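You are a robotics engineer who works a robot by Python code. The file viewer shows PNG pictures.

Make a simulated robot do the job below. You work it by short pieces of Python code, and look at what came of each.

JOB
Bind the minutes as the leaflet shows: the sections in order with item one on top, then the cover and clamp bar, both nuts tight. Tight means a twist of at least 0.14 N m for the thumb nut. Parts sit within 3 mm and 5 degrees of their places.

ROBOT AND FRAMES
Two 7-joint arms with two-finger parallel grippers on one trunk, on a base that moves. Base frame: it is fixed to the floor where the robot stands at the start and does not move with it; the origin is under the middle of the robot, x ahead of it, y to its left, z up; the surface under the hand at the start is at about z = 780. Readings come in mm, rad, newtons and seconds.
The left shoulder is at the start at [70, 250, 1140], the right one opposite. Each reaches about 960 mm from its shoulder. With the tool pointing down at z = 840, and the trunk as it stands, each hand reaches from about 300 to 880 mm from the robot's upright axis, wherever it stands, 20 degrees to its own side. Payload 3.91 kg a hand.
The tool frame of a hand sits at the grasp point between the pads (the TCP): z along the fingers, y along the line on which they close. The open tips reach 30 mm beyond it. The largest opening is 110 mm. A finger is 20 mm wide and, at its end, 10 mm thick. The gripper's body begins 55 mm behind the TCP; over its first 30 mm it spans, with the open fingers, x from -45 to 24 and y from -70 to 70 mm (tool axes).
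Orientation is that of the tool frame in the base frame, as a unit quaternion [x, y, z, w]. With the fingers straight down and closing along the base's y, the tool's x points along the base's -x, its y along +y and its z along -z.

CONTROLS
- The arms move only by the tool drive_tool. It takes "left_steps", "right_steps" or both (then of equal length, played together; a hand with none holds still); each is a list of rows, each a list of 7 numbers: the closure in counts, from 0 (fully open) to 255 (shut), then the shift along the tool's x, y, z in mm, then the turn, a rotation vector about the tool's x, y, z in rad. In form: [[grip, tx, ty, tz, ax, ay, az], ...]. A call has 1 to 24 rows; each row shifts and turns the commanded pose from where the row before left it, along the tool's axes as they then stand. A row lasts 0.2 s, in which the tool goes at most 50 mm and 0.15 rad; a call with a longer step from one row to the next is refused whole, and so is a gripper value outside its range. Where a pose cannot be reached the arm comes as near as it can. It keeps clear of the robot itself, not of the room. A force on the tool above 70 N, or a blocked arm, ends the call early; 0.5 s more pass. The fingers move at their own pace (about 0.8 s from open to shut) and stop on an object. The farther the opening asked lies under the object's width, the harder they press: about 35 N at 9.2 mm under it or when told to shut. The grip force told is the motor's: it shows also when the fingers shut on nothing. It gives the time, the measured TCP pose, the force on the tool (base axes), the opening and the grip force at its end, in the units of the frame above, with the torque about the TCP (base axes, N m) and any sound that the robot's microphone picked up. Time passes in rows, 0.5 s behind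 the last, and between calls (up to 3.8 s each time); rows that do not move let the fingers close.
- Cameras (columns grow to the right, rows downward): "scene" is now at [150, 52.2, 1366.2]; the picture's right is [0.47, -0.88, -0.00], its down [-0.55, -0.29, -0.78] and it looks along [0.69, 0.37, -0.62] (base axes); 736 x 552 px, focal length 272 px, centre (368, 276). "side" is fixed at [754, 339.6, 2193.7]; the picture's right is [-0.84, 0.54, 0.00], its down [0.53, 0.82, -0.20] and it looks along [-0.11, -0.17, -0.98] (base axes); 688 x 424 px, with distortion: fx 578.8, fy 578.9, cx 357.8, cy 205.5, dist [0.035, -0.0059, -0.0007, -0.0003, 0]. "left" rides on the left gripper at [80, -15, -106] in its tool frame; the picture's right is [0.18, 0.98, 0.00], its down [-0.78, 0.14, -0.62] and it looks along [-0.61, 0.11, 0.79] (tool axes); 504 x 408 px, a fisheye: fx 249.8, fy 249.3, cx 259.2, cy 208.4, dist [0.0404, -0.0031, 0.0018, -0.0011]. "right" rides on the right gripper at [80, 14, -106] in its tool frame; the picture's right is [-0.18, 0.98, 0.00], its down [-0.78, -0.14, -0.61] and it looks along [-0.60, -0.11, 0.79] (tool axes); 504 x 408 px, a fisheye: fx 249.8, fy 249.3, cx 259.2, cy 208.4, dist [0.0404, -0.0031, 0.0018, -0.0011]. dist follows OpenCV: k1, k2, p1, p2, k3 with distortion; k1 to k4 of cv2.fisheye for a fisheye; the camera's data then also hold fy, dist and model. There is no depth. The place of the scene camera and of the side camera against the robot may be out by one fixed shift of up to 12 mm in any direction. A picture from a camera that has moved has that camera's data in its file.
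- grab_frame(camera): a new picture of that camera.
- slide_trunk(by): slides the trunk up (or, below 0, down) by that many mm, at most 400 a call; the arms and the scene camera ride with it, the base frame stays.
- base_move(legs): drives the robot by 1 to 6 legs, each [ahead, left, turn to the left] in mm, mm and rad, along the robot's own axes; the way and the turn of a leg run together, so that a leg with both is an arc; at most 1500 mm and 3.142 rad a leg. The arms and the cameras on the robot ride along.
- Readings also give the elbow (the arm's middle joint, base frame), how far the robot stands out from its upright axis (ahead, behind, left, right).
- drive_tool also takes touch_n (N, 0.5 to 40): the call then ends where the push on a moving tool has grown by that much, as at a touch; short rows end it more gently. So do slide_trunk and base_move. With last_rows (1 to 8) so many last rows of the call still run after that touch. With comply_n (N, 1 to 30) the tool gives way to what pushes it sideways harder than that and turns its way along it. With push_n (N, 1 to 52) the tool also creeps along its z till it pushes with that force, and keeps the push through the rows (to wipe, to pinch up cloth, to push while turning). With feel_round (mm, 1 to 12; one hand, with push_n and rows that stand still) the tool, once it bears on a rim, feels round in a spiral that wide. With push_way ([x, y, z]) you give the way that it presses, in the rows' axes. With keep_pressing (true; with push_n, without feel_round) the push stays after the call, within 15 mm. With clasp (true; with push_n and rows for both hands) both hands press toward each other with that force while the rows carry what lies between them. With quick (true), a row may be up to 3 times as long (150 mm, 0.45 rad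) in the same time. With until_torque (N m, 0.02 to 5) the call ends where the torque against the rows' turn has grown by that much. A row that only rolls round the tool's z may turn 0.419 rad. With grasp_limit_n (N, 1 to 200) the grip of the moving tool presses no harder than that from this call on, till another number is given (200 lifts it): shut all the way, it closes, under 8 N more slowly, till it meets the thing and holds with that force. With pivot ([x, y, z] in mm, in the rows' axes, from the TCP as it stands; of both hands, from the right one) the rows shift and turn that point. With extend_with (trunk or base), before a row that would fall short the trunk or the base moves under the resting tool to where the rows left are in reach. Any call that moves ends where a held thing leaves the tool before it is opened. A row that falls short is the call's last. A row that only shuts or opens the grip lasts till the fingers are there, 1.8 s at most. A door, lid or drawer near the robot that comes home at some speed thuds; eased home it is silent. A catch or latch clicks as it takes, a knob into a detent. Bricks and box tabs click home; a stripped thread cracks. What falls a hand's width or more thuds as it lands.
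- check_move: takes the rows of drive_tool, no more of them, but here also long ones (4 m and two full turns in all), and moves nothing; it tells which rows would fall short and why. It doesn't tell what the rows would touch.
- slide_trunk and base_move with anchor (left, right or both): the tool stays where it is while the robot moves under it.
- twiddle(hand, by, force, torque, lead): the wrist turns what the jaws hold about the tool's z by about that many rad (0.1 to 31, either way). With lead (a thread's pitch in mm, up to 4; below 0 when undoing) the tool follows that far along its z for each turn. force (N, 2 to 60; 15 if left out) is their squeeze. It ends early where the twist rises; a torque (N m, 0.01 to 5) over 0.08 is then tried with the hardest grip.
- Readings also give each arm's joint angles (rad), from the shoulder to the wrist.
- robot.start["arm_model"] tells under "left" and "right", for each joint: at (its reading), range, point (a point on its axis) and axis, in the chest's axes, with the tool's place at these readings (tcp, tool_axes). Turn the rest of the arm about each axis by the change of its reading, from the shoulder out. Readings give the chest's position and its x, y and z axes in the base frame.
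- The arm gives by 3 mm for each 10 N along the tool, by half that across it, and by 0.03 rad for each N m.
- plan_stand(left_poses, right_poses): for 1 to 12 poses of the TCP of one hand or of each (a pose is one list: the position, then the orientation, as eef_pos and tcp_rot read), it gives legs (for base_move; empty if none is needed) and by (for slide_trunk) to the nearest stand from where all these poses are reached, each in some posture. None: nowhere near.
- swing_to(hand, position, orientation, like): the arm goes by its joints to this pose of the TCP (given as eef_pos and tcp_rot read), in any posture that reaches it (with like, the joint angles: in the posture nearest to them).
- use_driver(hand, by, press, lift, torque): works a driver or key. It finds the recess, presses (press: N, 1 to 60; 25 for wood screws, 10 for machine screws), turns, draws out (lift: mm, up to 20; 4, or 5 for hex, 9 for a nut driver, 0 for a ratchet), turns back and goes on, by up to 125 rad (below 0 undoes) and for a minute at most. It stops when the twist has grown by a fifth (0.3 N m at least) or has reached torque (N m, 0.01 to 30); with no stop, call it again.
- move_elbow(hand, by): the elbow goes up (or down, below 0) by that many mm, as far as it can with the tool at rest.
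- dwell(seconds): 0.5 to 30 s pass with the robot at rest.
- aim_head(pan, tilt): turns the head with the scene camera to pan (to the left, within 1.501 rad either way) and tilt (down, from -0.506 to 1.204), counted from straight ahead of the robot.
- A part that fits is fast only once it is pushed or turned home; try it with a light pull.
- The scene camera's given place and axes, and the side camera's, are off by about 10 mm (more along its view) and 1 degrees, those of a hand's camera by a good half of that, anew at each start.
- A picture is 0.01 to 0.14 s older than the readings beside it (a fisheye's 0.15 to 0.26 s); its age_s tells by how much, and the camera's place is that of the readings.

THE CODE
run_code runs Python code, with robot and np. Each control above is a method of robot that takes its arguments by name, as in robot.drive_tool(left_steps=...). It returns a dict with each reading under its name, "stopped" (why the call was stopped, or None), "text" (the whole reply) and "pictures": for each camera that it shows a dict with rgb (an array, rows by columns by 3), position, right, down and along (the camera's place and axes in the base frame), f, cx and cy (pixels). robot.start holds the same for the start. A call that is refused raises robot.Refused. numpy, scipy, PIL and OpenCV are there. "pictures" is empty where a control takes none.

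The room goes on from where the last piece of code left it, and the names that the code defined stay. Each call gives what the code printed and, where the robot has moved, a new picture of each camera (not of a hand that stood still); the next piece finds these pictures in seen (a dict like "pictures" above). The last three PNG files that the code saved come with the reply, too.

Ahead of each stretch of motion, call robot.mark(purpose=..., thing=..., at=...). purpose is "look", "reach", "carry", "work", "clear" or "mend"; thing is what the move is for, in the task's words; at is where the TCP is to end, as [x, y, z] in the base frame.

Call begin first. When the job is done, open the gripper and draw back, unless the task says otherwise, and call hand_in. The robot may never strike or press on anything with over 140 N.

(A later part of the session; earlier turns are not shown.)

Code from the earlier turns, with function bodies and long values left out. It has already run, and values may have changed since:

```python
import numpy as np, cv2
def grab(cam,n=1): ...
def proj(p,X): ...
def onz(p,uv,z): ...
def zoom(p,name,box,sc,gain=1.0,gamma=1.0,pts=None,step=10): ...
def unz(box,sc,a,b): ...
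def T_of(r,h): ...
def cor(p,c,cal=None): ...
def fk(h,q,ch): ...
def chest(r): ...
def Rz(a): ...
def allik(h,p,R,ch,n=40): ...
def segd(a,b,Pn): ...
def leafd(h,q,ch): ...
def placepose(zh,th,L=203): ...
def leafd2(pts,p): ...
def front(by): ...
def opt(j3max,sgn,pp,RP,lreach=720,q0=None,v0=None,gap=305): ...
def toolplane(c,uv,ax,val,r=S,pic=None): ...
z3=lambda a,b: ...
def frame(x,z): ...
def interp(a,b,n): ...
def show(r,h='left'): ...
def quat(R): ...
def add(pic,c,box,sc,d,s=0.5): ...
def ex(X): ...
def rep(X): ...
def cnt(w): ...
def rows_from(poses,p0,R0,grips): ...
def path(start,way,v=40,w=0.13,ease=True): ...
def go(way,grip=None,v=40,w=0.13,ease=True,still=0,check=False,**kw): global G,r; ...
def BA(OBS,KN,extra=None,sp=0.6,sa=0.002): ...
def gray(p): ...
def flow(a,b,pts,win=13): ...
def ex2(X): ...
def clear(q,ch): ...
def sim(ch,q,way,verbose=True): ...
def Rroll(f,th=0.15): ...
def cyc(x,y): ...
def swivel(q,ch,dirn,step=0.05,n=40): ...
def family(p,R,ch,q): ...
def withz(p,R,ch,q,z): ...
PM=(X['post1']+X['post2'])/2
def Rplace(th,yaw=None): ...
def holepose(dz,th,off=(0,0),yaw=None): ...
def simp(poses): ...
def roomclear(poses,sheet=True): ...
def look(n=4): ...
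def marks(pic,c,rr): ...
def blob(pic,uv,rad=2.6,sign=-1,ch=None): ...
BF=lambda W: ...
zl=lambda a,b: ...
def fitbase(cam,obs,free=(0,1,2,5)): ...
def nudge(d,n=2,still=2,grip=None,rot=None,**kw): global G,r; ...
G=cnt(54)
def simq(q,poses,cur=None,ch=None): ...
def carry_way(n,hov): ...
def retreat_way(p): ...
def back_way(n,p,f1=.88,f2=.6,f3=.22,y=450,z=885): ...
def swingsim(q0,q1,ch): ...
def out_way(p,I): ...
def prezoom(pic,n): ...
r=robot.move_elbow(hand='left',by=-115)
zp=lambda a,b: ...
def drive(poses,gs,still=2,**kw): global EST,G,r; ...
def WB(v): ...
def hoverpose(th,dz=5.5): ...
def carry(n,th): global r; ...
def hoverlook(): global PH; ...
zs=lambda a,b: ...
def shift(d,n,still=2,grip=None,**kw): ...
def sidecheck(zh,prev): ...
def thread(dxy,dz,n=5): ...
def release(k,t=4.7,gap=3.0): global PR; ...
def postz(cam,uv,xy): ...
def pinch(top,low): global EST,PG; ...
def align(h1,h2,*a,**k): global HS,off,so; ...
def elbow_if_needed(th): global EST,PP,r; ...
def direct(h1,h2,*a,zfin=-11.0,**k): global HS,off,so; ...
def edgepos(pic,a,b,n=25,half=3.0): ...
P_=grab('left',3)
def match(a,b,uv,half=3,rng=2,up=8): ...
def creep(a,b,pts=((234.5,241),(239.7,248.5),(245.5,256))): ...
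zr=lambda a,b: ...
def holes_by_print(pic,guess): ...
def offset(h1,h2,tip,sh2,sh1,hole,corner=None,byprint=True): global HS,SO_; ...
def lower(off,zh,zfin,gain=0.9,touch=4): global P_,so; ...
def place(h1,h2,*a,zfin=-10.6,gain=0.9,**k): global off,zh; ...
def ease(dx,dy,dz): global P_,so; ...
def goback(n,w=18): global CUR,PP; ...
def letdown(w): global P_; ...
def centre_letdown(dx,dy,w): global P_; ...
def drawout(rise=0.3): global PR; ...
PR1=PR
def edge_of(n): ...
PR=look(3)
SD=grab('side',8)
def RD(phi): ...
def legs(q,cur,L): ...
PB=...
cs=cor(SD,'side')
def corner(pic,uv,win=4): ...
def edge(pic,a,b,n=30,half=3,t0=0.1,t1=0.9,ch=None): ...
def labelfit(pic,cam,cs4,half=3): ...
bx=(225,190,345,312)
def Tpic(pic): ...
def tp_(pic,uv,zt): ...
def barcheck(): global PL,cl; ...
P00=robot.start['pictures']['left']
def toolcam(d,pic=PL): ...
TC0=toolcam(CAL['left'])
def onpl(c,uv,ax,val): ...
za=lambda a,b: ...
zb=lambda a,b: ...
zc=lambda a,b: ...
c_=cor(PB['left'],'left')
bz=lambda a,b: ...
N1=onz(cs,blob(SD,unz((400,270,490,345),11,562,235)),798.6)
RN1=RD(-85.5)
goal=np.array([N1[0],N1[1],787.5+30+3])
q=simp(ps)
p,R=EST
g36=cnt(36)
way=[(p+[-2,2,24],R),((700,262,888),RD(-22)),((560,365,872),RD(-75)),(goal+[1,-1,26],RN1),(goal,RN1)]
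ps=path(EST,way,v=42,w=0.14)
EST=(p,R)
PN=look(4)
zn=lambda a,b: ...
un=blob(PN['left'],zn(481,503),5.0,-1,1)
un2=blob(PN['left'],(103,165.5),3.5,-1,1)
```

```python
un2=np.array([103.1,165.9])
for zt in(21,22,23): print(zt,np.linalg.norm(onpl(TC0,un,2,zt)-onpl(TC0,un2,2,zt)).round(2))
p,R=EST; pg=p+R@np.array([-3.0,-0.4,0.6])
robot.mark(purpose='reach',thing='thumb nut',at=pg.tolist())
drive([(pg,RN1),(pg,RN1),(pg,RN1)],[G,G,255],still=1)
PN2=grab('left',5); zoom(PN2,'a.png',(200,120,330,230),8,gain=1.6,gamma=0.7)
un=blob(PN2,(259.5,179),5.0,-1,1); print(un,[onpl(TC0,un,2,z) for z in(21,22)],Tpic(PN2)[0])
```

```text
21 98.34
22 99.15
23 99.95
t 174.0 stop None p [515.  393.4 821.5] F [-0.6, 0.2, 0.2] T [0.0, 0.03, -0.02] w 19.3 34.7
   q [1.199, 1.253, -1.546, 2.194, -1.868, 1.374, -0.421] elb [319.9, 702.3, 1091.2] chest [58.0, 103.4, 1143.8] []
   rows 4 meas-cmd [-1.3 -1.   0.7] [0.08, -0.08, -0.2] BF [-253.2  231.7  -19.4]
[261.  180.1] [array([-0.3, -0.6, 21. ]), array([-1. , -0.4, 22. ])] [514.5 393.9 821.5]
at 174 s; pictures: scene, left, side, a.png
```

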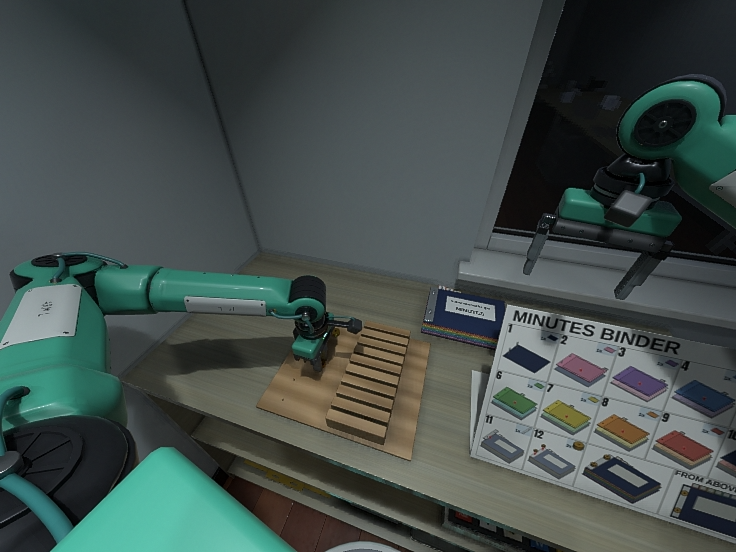

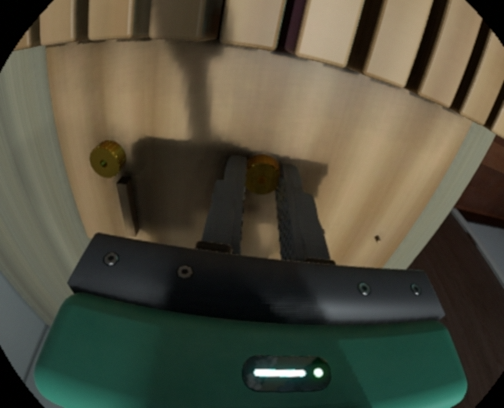

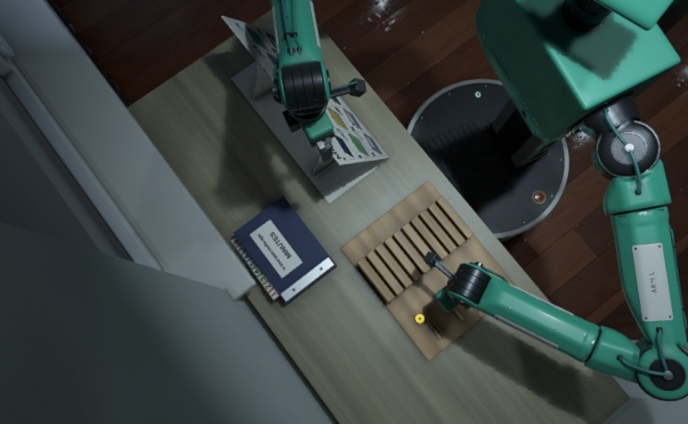

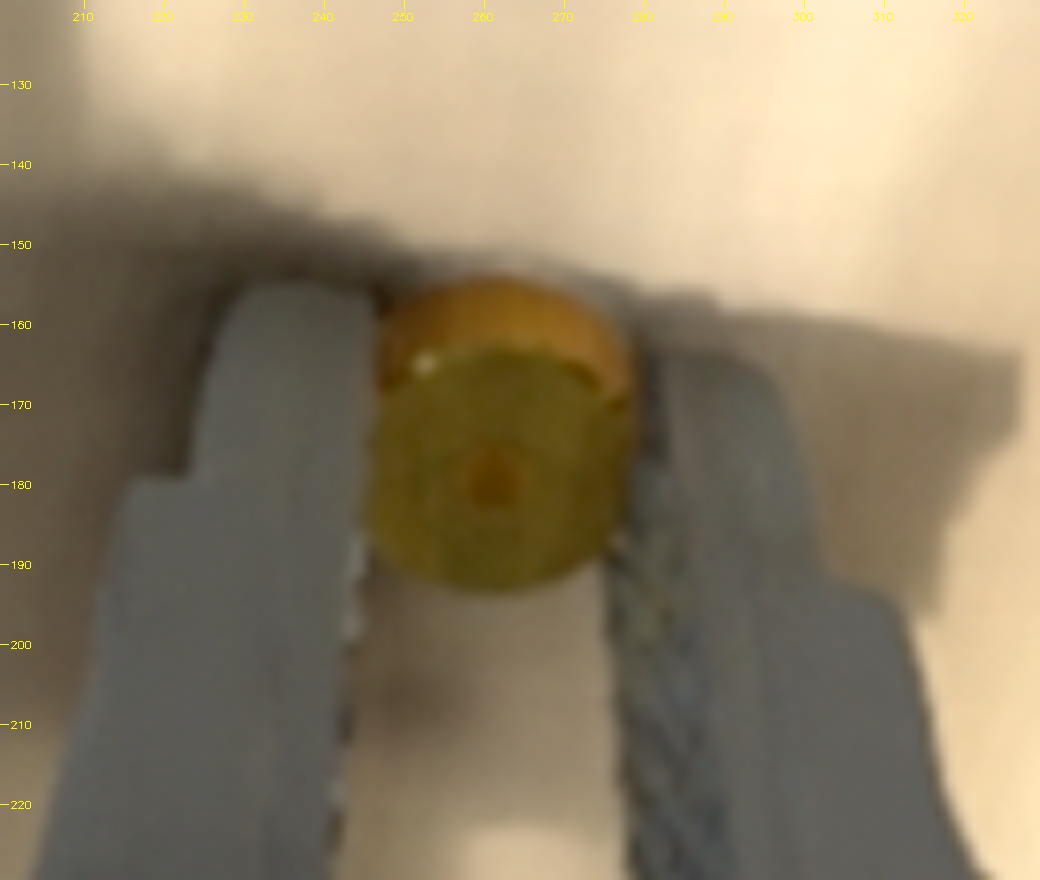

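```python
zoom(P_,'a.png',(238,98,284,126),22,gain=1.0,gamma=0.6)
zoom(PR['left'],'b.png',(250,86,296,114),22,gain=0.9,gamma=0.8)
c_=cor(P_,'left'); print([proj(c_,WB([40,1.3,z]))[0] for z in(-11.4,-8,-6,-5)])
c_=cor(PR['left'],'left'); print([proj(c_,WB([40,1.3,z]))[0] for z in(-11.4,-8,-4,0)])
c_=cor(PR1['left'],'left'); u=proj(c_,WB([40,1.3,-6]))[0].round().astype(int); print([proj(c_,WB([40,1.3,z]))[0] for z in(-11.4,-8,-4,0)])
zoom(PR1['left'],'c.png',(u[0]-23,u[1]-14,u[0]+23,u[1]+14),22,gain=0.9,gamma=0.8)
```

```text
[array([260.8, 112.5]), array([267.6, 113.8]), array([271.6, 114.6]), array([273.6, 115. ])]
[array([267. ,  97.9]), array([272.5,  99. ]), array([279. , 100.4]), array([285.5, 101.8])]
[array([268.1, 100.3]), array([273.2, 101.3]), array([279.2, 102.6]), array([285.2, 103.9])]
at 174 s; pictures: a.png, b.png, c.png
```

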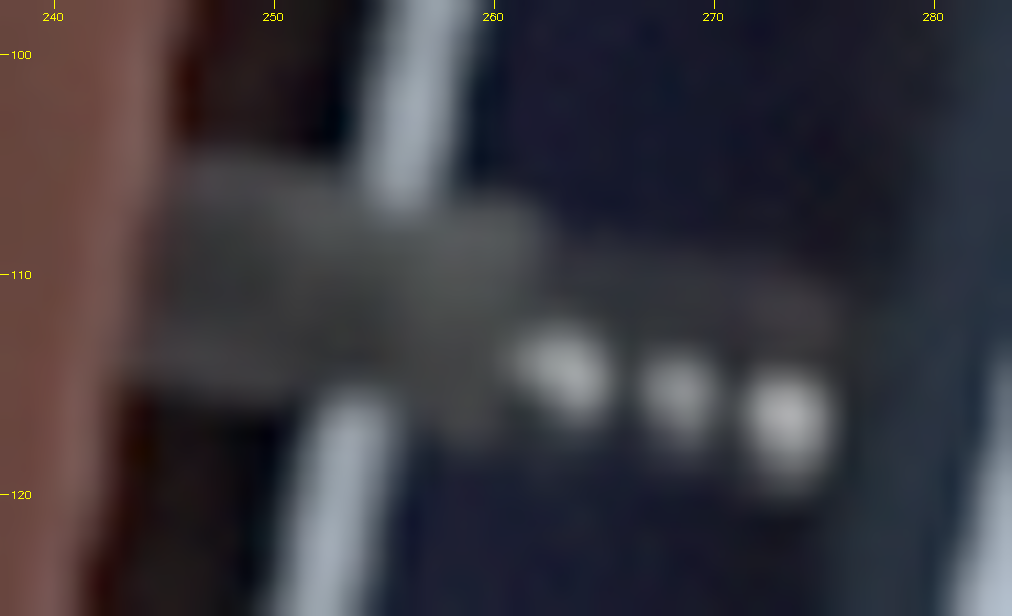

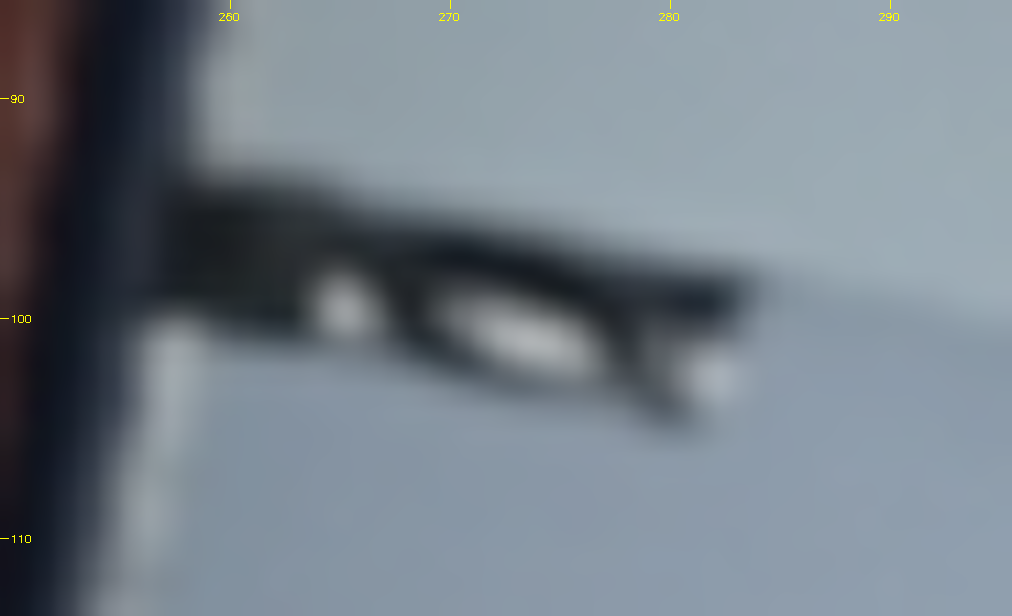

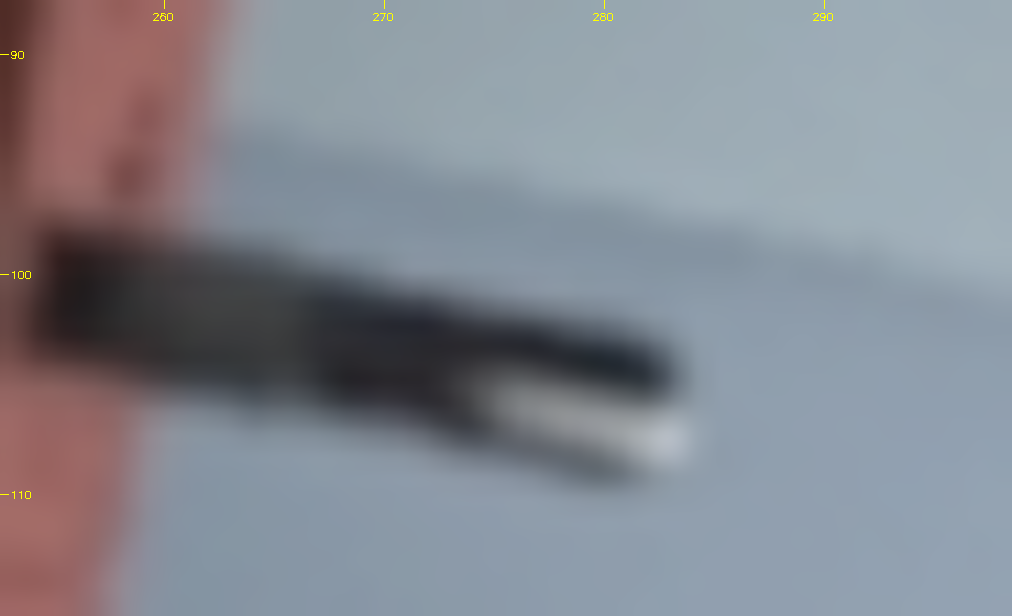

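```python
p,R=EST; goal=WB([-40.1,1.4,32.3+5])
way=[(p+[2,-2,28],RN1),((555,355,884),RN1),((700,222,890),RN1),(goal+[-8,7,6],RN1),(goal,RN1)]
ps=path(EST,way,v=42,w=0.14); print(len(ps)); q=simp(ps); print([a.round().tolist() for a,b in ps])
robot.mark(purpose='carry',thing='thumb nut',at=goal.tolist())
drive(ps,[255]*len(ps),still=2)
PH=look(5); zoom(PH['left'],'a.png',(130,30,390,265),4,gain=1.2,gamma=0.7); zoom(PH['left'],'b.png',(200,120,330,230),8,gain=1.6,gamma=0.7)
print(BF(Tpic(PH['left'])[0]))
```

```text
10
end q [1.39, 0.49, -1.47, 1.38, -1.73, 1.55, -0.51] elbow [ 522.  477. 1081.] clear rack/table/wall [ 48. 200.  52.]
[[517.0, 393.0, 844.0], [533.0, 377.0, 873.0], [561.0, 349.0, 885.0], [588.0, 324.0, 887.0], [617.0, 297.0, 888.0], [647.0, 270.0, 889.0], [677.0, 243.0, 890.0], [706.0, 216.0, 890.0], [735.0, 190.0, 885.0], [746.0, 181.0, 878.0]]
t 177.4 stop None p [746.3 181.9 878.4] F [-0.2, 0.2, -0.8] T [0.01, -0.02, 0.0] w 19.3 35.2
   q [1.414, 0.503, -1.501, 1.396, -1.714, 1.539, -0.499] elb [521.0, 480.8, 1086.5] chest [59.3, 102.5, 1140.8] []
   rows 12 meas-cmd [0.8 1.4 0.2] [0.17, -0.16, -0.2] BF [-39.2   2.7  37.5]
[-41.9   2.7  37.2]
at 177 s; pictures: scene, left, side, a.png, b.png
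```

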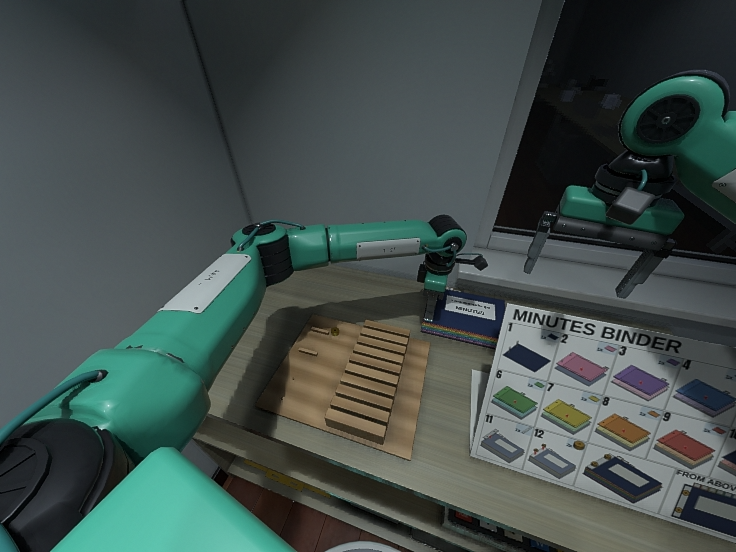

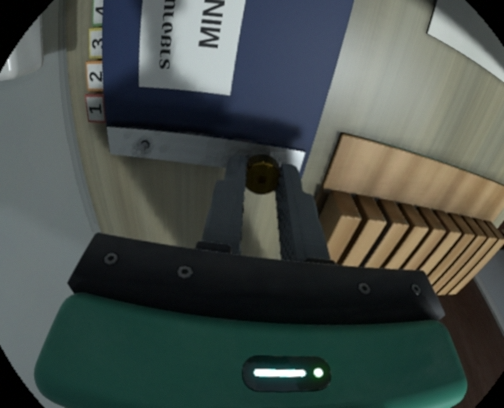

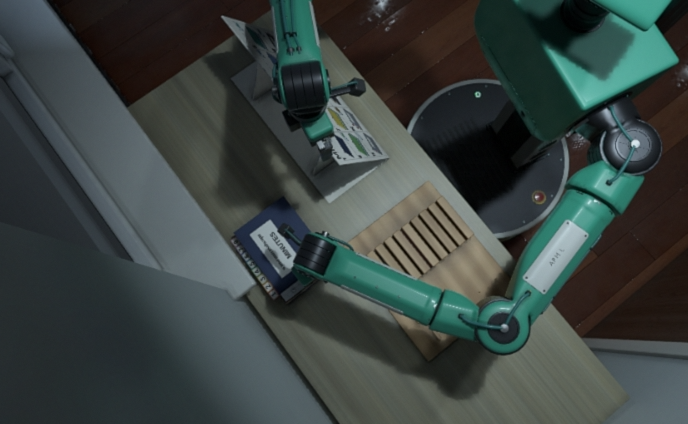

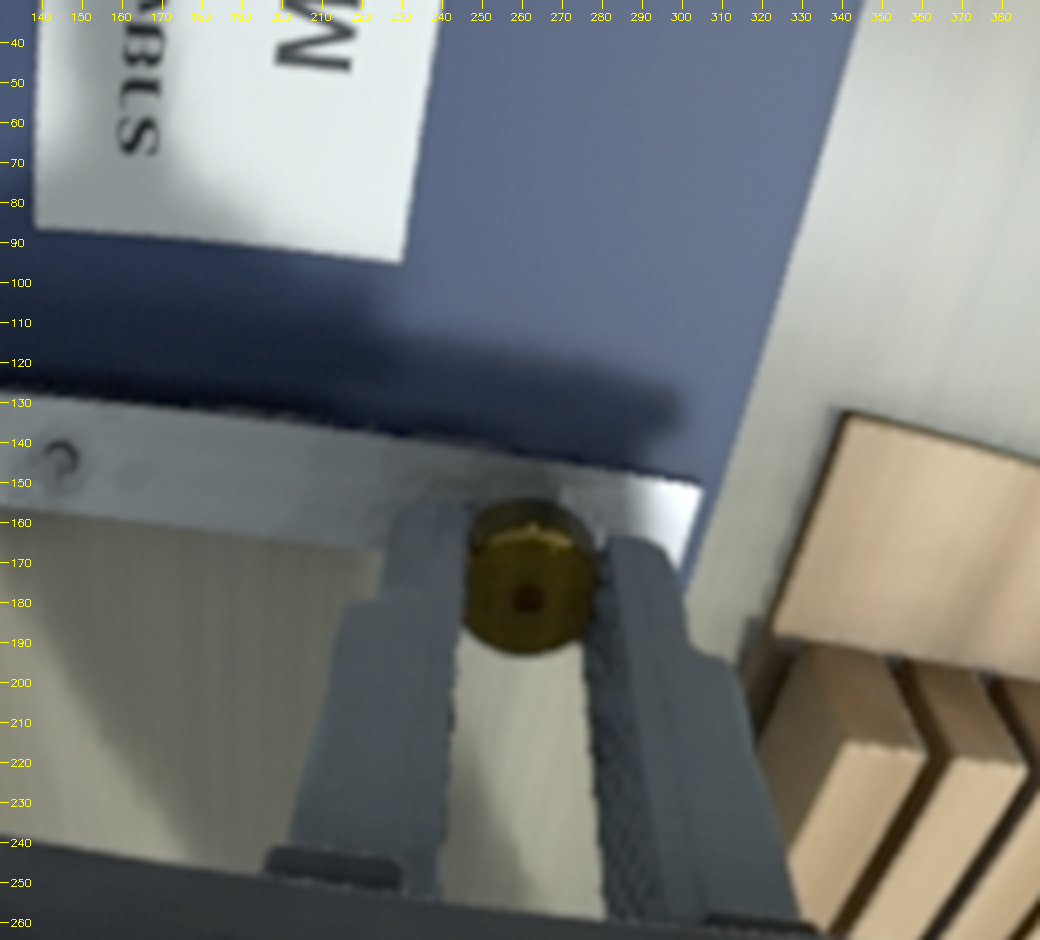

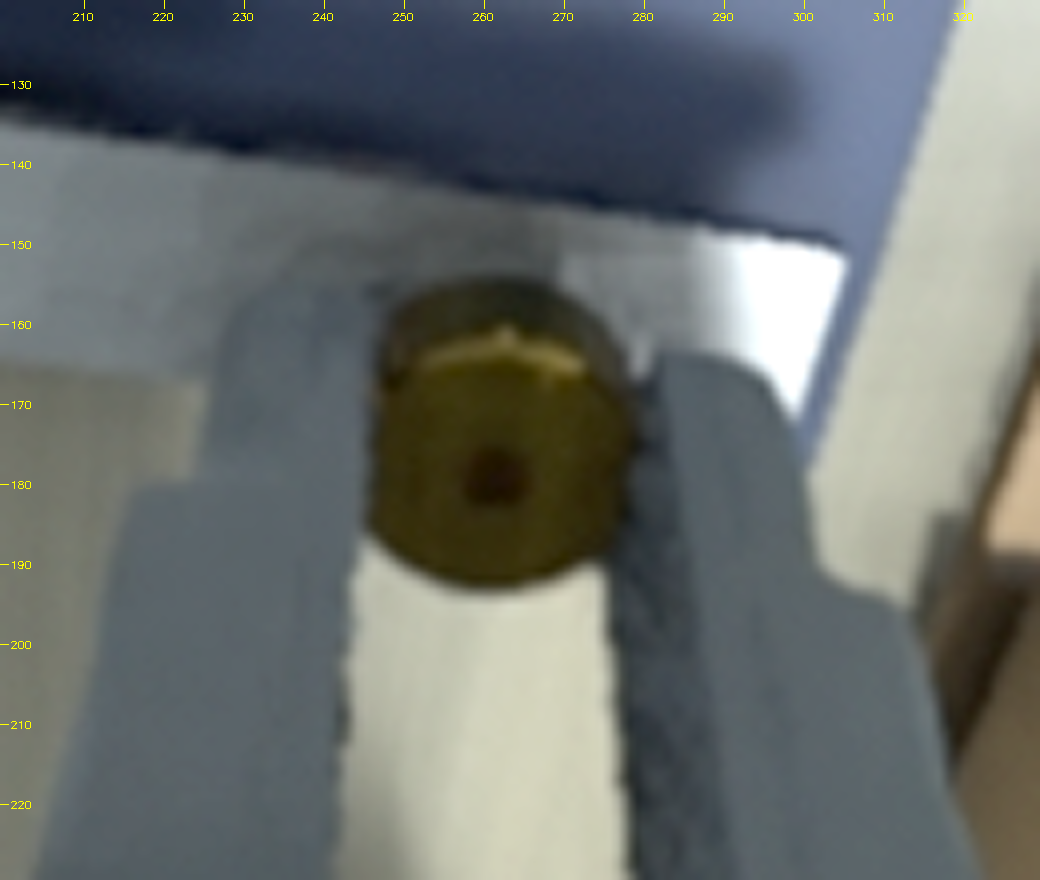

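```python
zoom(PH['left'],'a.png',(100,115,170,170),14,gain=1.8,gamma=0.8)
zoom(PH['left'],'b.png',(80,0,370,200),4,gain=1.3,gamma=0.7)
zoom(PL,'c.png',(230,10,504,275),4,gain=1.3,gamma=0.7)
```

```text
at 177 s; pictures: a.png, b.png, c.png
```

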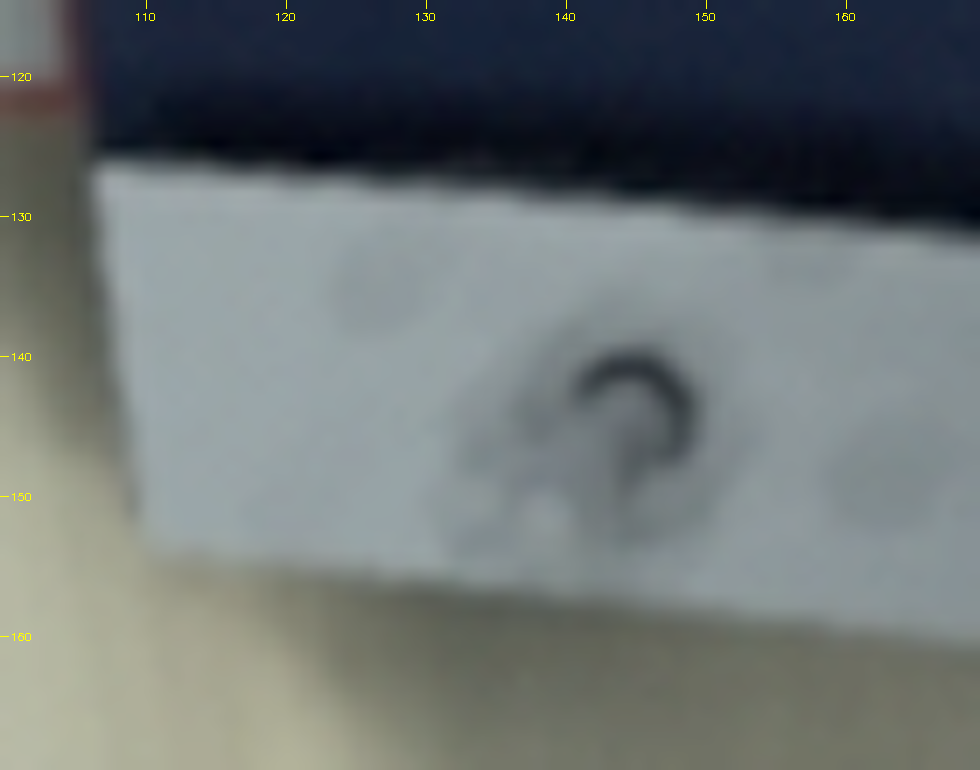

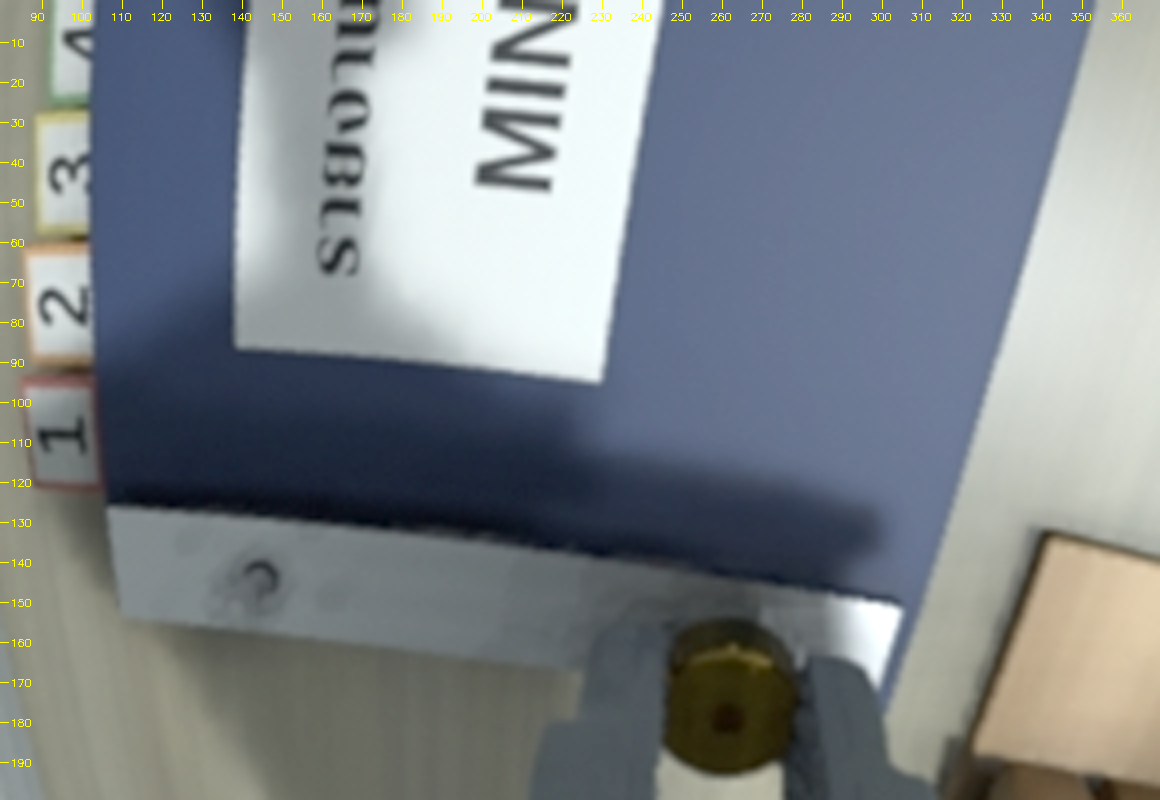

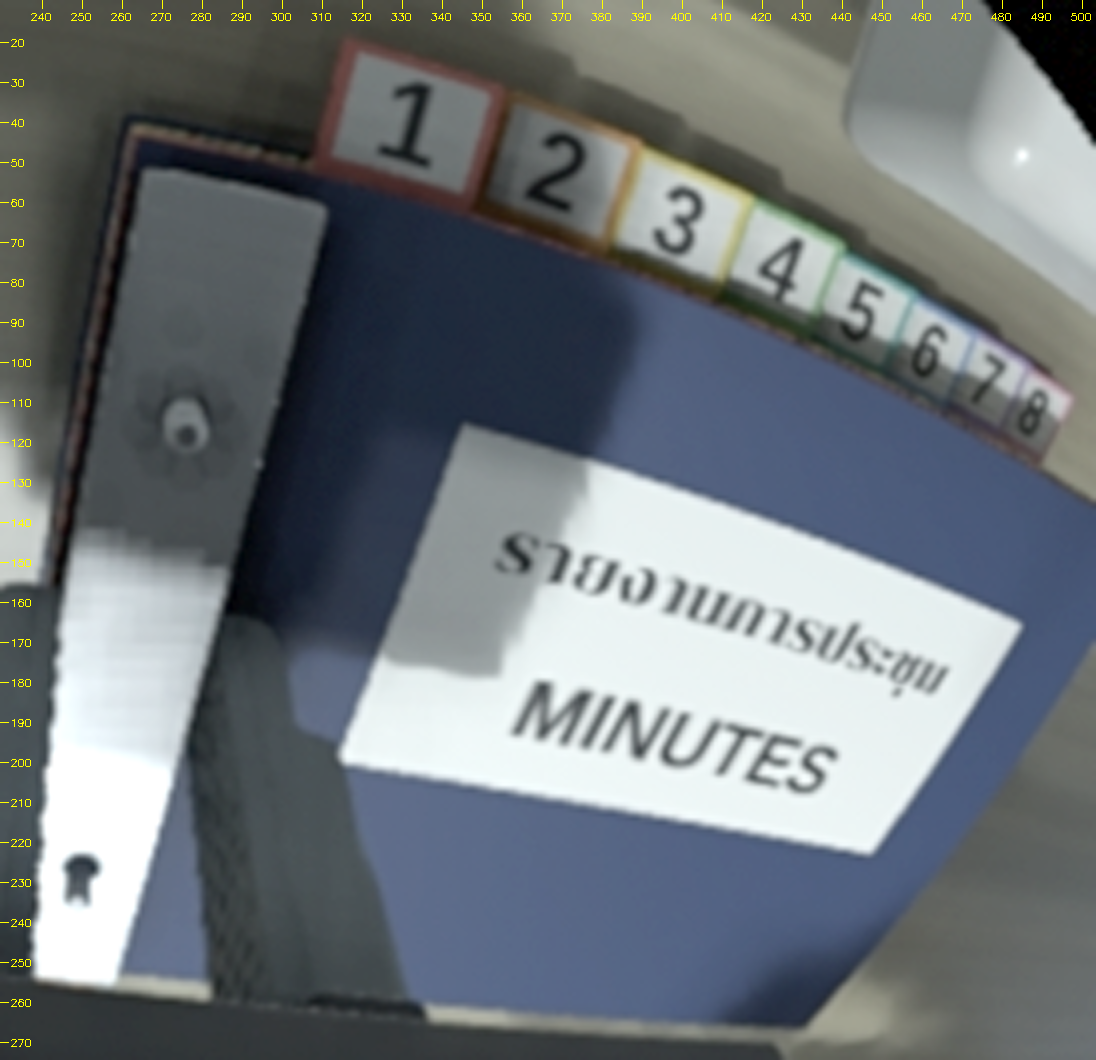

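```python
np.set_printoptions(precision=2,suppress=True)
zb4=lambda a,b:unz((80,0,370,200),4,a,b); zc4=lambda a,b:unz((230,10,504,275),4,a,b); z14=lambda a,b:unz((100,115,170,170),14,a,b)
def line(pic,cam,a,b,z,**k):
    e=edge(pic,a,b,**k); W=np.array([onpl(cam,u,2,z) for u in e])[:,:2]; return W
def ends(W): n=len(W)//3; return W[:n].mean(0),W[-n:].mean(0)
# reference: bar in hand (tool frame of that picture)
print('ref bar end',ends(line(PL,TC0,zc4(145,168),zc4(327,208),24.2)),'sides',ends(line(PL,TC0,zc4(143,175),zc4(80,500),24.2)),ends(line(PL,TC0,zc4(327,212),zc4(235,560),24.2)))
for zc_ in(29,30,31): print('ref label',zc_,[ends(line(PL,TC0,zc4(*a),zc4(*b),zc_,half=4)) for a,b in(((463,423),(338,762)),((463,423),(1023,627)),((338,762),(872,856)))])
pic=PH['left']
for zb_ in(47.5,48.5,49.5):
    print(zb_,'bar -y edge',ends(line(pic,TC0,zb4(108,506),zb4(903,603),zb_,half=4)),'+y edge',ends(line(pic,TC0,zb4(122,615),zb4(580,668),zb_)),'far end',ends(line(pic,TC0,zb4(108,506),zb4(122,615),zb_,half=2)),'near end',ends(line(pic,TC0,zb4(903,603),zb4(880,685),zb_,half=2)))
    print('    hole',onpl(TC0,z14(630,412),2,zb_),'tip',onpl(TC0,z14(548,515),2,zb_-9.5))
for zc_ in(53,54,55): print('label',zc_,[ends(line(pic,TC0,zb4(*a),zb4(*b),zc_,half=4)) for a,b in(((234,348),(603,383)),((234,348),(245,20)),((603,383),(658,20)))])
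```

```text
ref bar end (array([69.53, -6.41]), array([69.51,  5.77])) sides (array([ 59.14, -11.57]), array([ 35.46, -11.84])) (array([58.51, 10.92]), array([31.99, 10.83]))
ref label 29 [(array([33.59, 37.87]), array([ 1.1 , 37.67])), (array([45.35, 59.21]), array([ 45.21, 127.13])), (array([-14.09,  60.42]), array([-14.25, 129.04]))]
ref label 30 [(array([33.27, 38.28]), array([ 0.53, 38.08])), (array([45.12, 59.79]), array([ 44.98, 128.22])), (array([-14.77,  61.01]), array([-14.94, 130.15]))]
ref label 31 [(array([32.95, 38.69]), array([-0.03, 38.49])), (array([44.88, 60.36]), array([ 44.74, 129.32])), (array([-15.46,  61.59]), array([-15.63, 131.26]))]
47.5 bar -y edge (array([ 10.2 , -75.54]), array([10.6, -2.4])) +y edge (array([-11.54, -88.37]), array([-11.21, -41.64])) far end (array([   5.39, -109.75]), array([  -6.31, -109.44])) near end (array([ 8.26, 27.27]), array([-0.55, 27.33]))
    hole [ -0.82 -80.77  47.5 ] tip [ -1.79 -81.19  38.  ]
48.5 bar -y edge (array([  9.76, -75.94]), array([10.16, -2.31])) +y edge (array([-12.12, -88.86]), array([-11.79, -41.81])) far end (array([   4.92, -110.38]), array([  -6.86, -110.07])) near end (array([ 7.81, 27.55]), array([-1.06, 27.62]))
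    hole [ -1.33 -81.2   48.5 ] tip [ -2.34 -81.66  39.  ]
49.5 bar -y edge (array([  9.33, -76.34]), array([ 9.73, -2.22])) +y edge (array([-12.7 , -89.34]), array([-12.38, -41.98])) far end (array([   4.45, -111.01]), array([  -7.41, -110.69])) near end (array([ 7.35, 27.84]), array([-1.57, 27.91]))
    hole [ -1.85 -81.64  49.5 ] tip [ -2.9  -82.13  40.  ]
label 53 [(array([ 37.49, -72.3 ]), array([ 37.62, -39.34])), (array([ 49.34, -86.59]), array([ 77.71, -86.59])), (array([ 50.49, -26.95]), array([ 80.72, -27.  ]))]
label 54 [(array([ 37.24, -72.66]), array([ 37.37, -39.49])), (array([ 49.17, -87.05]), array([ 77.72, -87.05])), (array([ 50.33, -27.02]), array([ 80.75, -27.07]))]
label 55 [(array([ 37.  , -73.03]), array([ 37.13, -39.65])), (array([ 49. , -87.5]), array([ 77.74, -87.5 ])), (array([ 50.16, -27.1 ]), array([ 80.79, -27.14]))]
at 177 s; pictures: none, as the robot has not moved
```

```python
zs13=lambda a,b:unz((270,240,345,312),13,a,b)
def sline(pic,cam,a,b,z,**k): return np.array([BF(onz(cam,u,PM[2]+z)) for u in edge(pic,a,b,**k)])[:,:2]
for a,b in(((763,220),(838,320)),((135,703),(212,803)),((763,220),(135,703)),((838,320),(212,803))):
    print(ends(sline(PN['side'],cs,zs13(*a),zs13(*b),-12,half=2,t0=0.2,t1=0.8)))
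print(labelfit(PN['side'],cs,[unz(bx,7,*c) for c in((399,620),(547,507),(317,205),(171,314))],2.5).tolist())
# start picture: bar on its rests
c0=cor(P00,'left'); zoom(P00,'a.png',(180,100,240,200),10,gain=1.1,gamma=0.8)
zoom(PB['left'],'b.png',(240,35,330,135),10,gain=1.6,gamma=0.7)
zoom(PH['left'],'c.png',(270,135,325,190),16,gain=1.0,gamma=0.7)
```

```text
(array([-69.86,  -3.49]), array([-69.69,   5.92]))
(array([70.64, -3.3 ]), array([70.39,  6.06]))
(array([-28.86, -10.37]), array([ 29.44, -10.16]))
(array([-28.8 ,  12.51]), array([29.23, 12.46]))
[[46.309058146704174, -37.61011495236748], [-14.778056539511915, -37.60394346292893], [-14.855943368057403, -168.57522667198285], [46.10276699966235, -168.69775192770902]]
at 177 s; pictures: a.png, b.png, c.png
```

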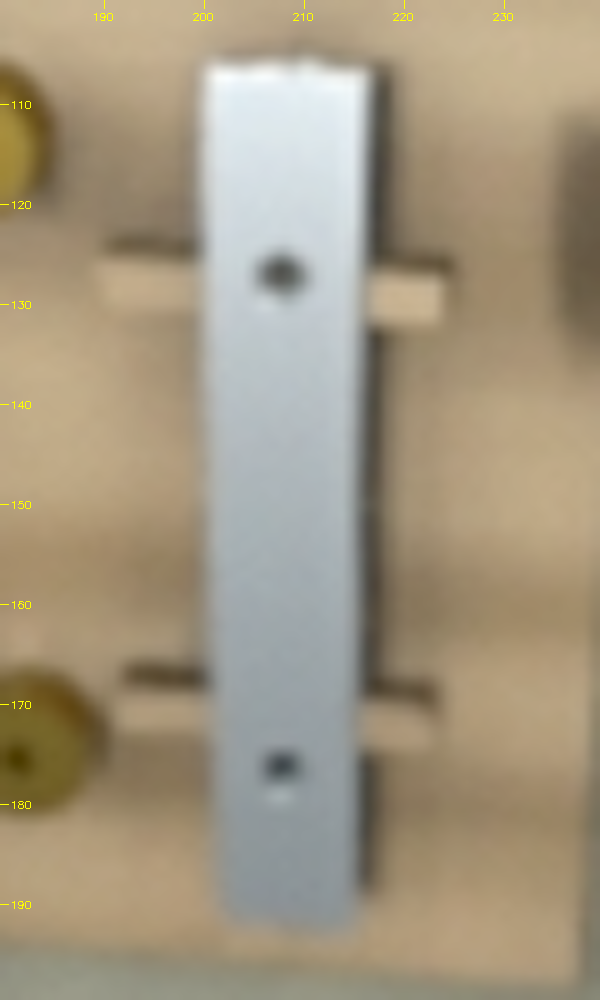

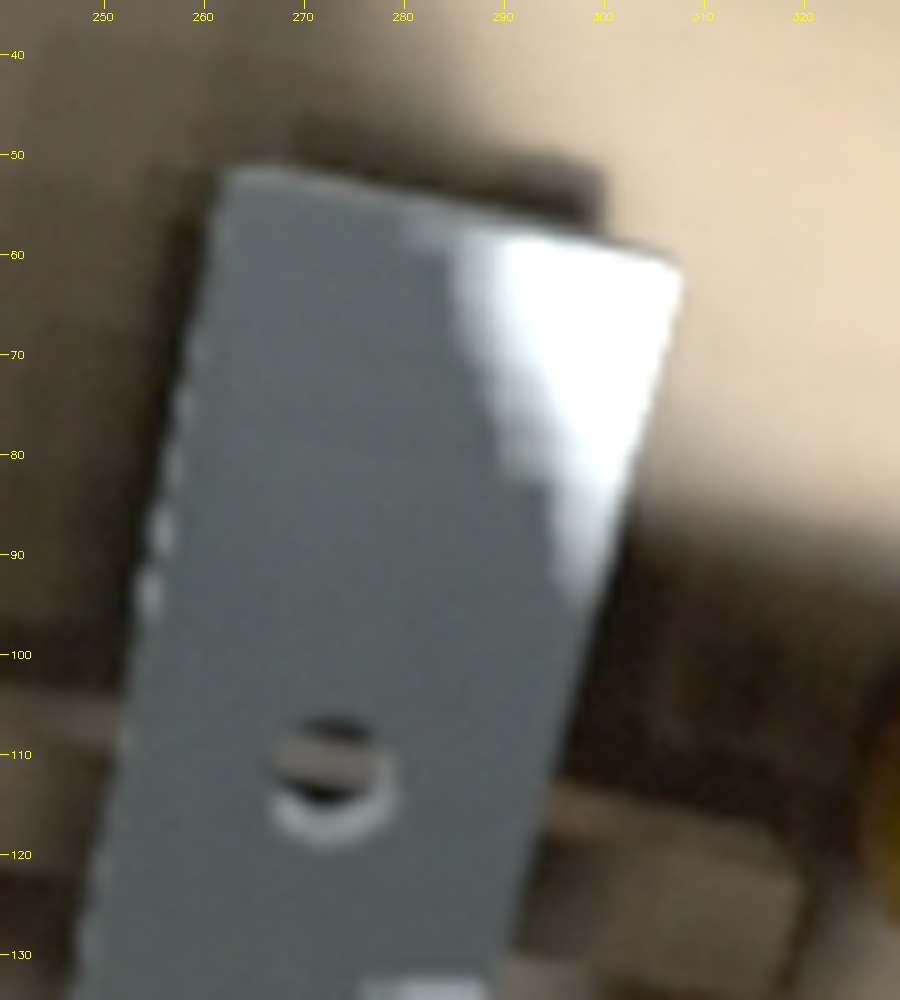

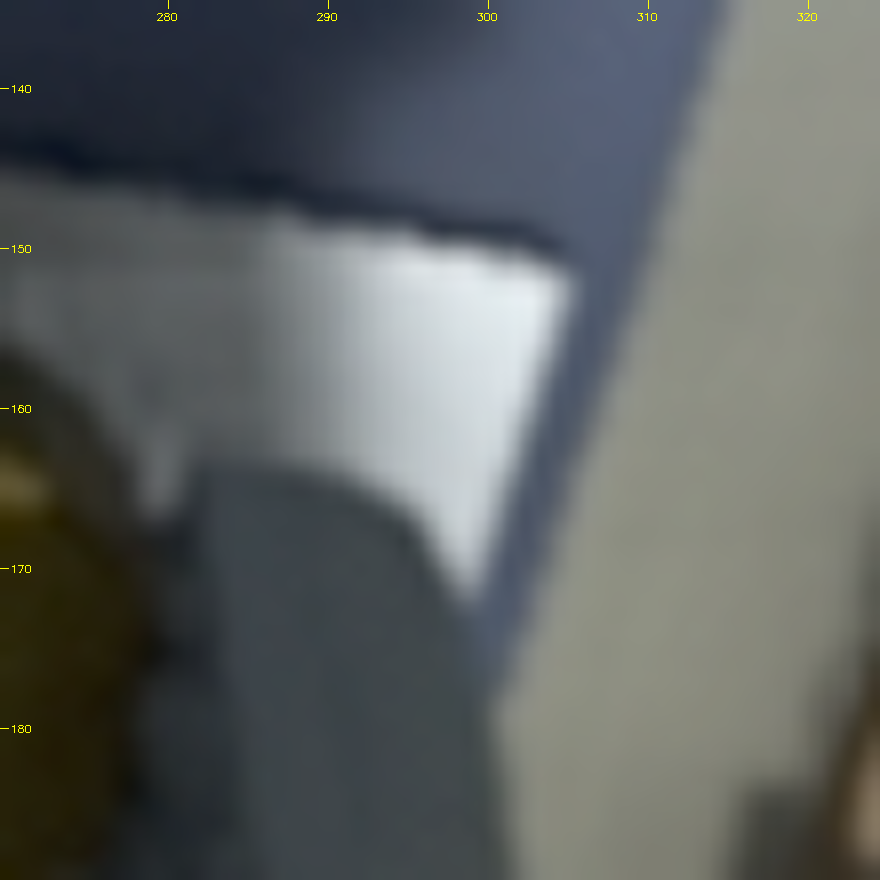

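```python
un=blob(PH['left'],(261.4,179),5.0,-1,1); NT=onpl(TC0,un,2,21.5); print('nut',NT)
def labpose(pic,zc,prev):
    # label's near edge, far and near sides and the cover's near edge in the tool frame
    out=[]
    for a,b in prev:
        ua=proj(TC0,np.array([a[0],a[1],zc]))[0]; ub=proj(TC0,np.array([b[0],b[1],zc]))[0]; um=proj(TC0,np.array([(a[0]+b[0])/2,(a[1]+b[1])/2,zc]))[0]
        e=np.vstack([edge(pic,ua,um,half=5,n=15,t0=0,t1=1),edge(pic,um,ub,half=5,n=15,t0=0,t1=1)]); out.append(np.array([onpl(TC0,u,2,zc) for u in e])[:,:2])
    return out
def postnow(pic,zc,guess,which):
    # guess: post position in the tool frame; hand yaw -85.5 deg (tool x = -y of binder, tool y = -x of binder)
    k=85.45 if which==1 else 5.45
    for it in range(3):
        x0=guess[0]+39.2; y0=guess[1]-k
        a,b,c,d=labpose(pic,zc,[((x0,y0+6),(x0,y0+54)),((x0+5,y0),(x0+45,y0)),((x0+5,y0+60),(x0+45,y0+60)),((x0-20,y0+120.5),(x0+35,y0+120.5))])
        w=d[:,1].mean()-b[:,1].mean(); 
        if LW is not None: zc=-101.66+(zc+101.66)*LW/w
        guess=np.array([a[:,0].mean()-39.2,b[:,1].mean()+k])
    yaw=np.degrees(np.polyfit(a[:,1],a[:,0],1)[0])
    print('  post',guess,'cover z',round(zc,2),'w',round(w,2),'label w',round(c[:,1].mean()-b[:,1].mean(),2),'yaw',round(yaw,2)); return guess,zc,w
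LW=None; g0,z0,LW=postnow(PH['left'],54,(-1.8,-1.6),1)
p,R=EST; d=np.array([-1.9,-1.6])-NT[:2]
ps=[(p+R@[d[0],d[1],1.2],RN1),(p+R@[d[0],d[1],3.3],RN1)]
robot.mark(purpose='carry',thing='thumb nut',at=ps[-1][0].tolist())
drive(ps,[255]*2,still=2)
PL2=grab('left',6); g1,z1,_=postnow(PL2,50.7,NT[:2],1); print('left over',g1-g0+np.array([-1.9,-1.6])-NT[:2])
```

```text
nut [-0.15 -0.37 21.5 ]
  post [-1.9  -1.59] cover z 54 w 119.31 label w 60.01 yaw 0.21
t 178.3 stop None p [746.3 183.2 875. ] F [0.5, -0.1, -0.3] T [0.03, 0.02, 0.02] w 19.3 34.8
   q [1.408, 0.504, -1.501, 1.393, -1.714, 1.536, -0.497] elb [526.0, 480.4, 1083.7] chest [59.2, 102.5, 1140.8] []
   rows 4 meas-cmd [-0.62  0.27  0.  ] [0.24, 0.09, 0.12] BF [-39.11   3.98  34.08]
  post [ 1.09 -0.8 ] cover z 50.68 w 119.31 label w 60.12 yaw -0.22
left over [ 1.24 -0.44]
at 178 s; pictures: scene, left, side
```

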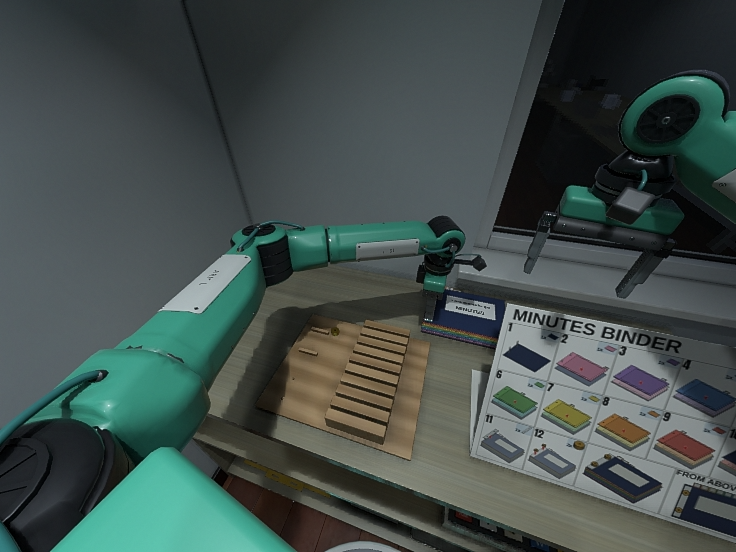

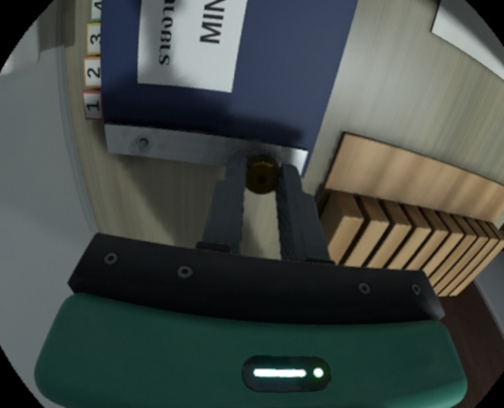

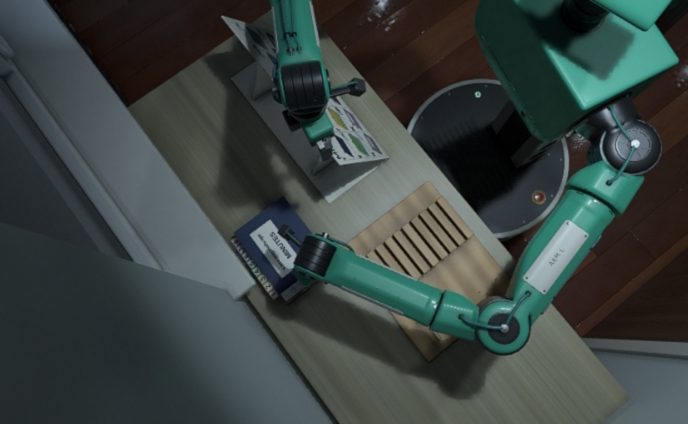

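```python
p,R=EST; d=np.array([0.9,-0.4])
ps=[(p+R@[d[0],d[1],z],R) for z in (0.4,2,4,6,8,10)]
robot.mark(purpose='carry',thing='thumb nut',at=ps[-1][0].tolist())
drive(ps,[255]*len(ps),still=2,touch_n=3)
PL3=grab('left',6); g1,z1,_=postnow(PL3,50.7-(34.08-BF(T_of(r,'left')[0])[2]),NT[:2],1)
un=blob(PL3,(261.4,179),5.0,-1,1); print('nut',onpl(TC0,un,2,21.5)); zoom(PL3,'a.png',(200,120,330,230),8,gain=1.6,gamma=0.7); print(r['text'][:600])
```

```text
t 180.4 stop stopped in row 8 (left hand): the force on the tool changed by as much as was asked; the commanded pose now lies on the row's line, as far along as the tool got p [747.4 183.2 864.2] F [0.6, -0.6, -0.4] T [-0.01, -0.03, -0.03] w 19.3 34.8
   q [1.395, 0.499, -1.508, 1.384, -1.724, 1.52, -0.503] elb [519.3, 479.3, 1080.5] chest [59.2, 102.4, 1140.8] []
   rows 8 meas-cmd [ 0.26  1.01 -0.8 ] [0.23, -0.02, 0.07] BF [-38.01   3.9   23.28]
  post [ 0.3  -0.08] cover z 39.91 w 119.31 label w 60.09 yaw -0.04
nut [-0.25 -0.44 21.5 ]
time_s: 180.4
left_eef_pos: [747.4, 183.2, 864.2]
left_tcp_rot: [0.735, -0.678, -0.002, -0.002]
left_force: [0.6, -0.6, -0.4]
left_mean force: [-0.03, -0.14, -0.71]
left_ft_torque: [-0.01, -0.03, -0.03]
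left_grip_width: 19.3
left_finger_force: 34.8
left_joint angles: [1.395, 0.499, -1.508, 1.384, -1.724, 1.52, -0.503]
left_elbow: [519.3, 479.3, 1080.5]
right_eef_pos: [617.0, -25.9, 1132.1]
right_tcp_rot: [0.053, 0.999, -0.001, -0.001]
right_force: [0.1, 1.1, -1.2]
right_mean force: [0.58, -0.13, -0.23]
right_ft_torque: [-0.03, -0.01, 0.02]
right_grip_width: 110.0
right_finger_force: 0.1
right_
at 180 s; pictures: scene, left, side, a.png
```

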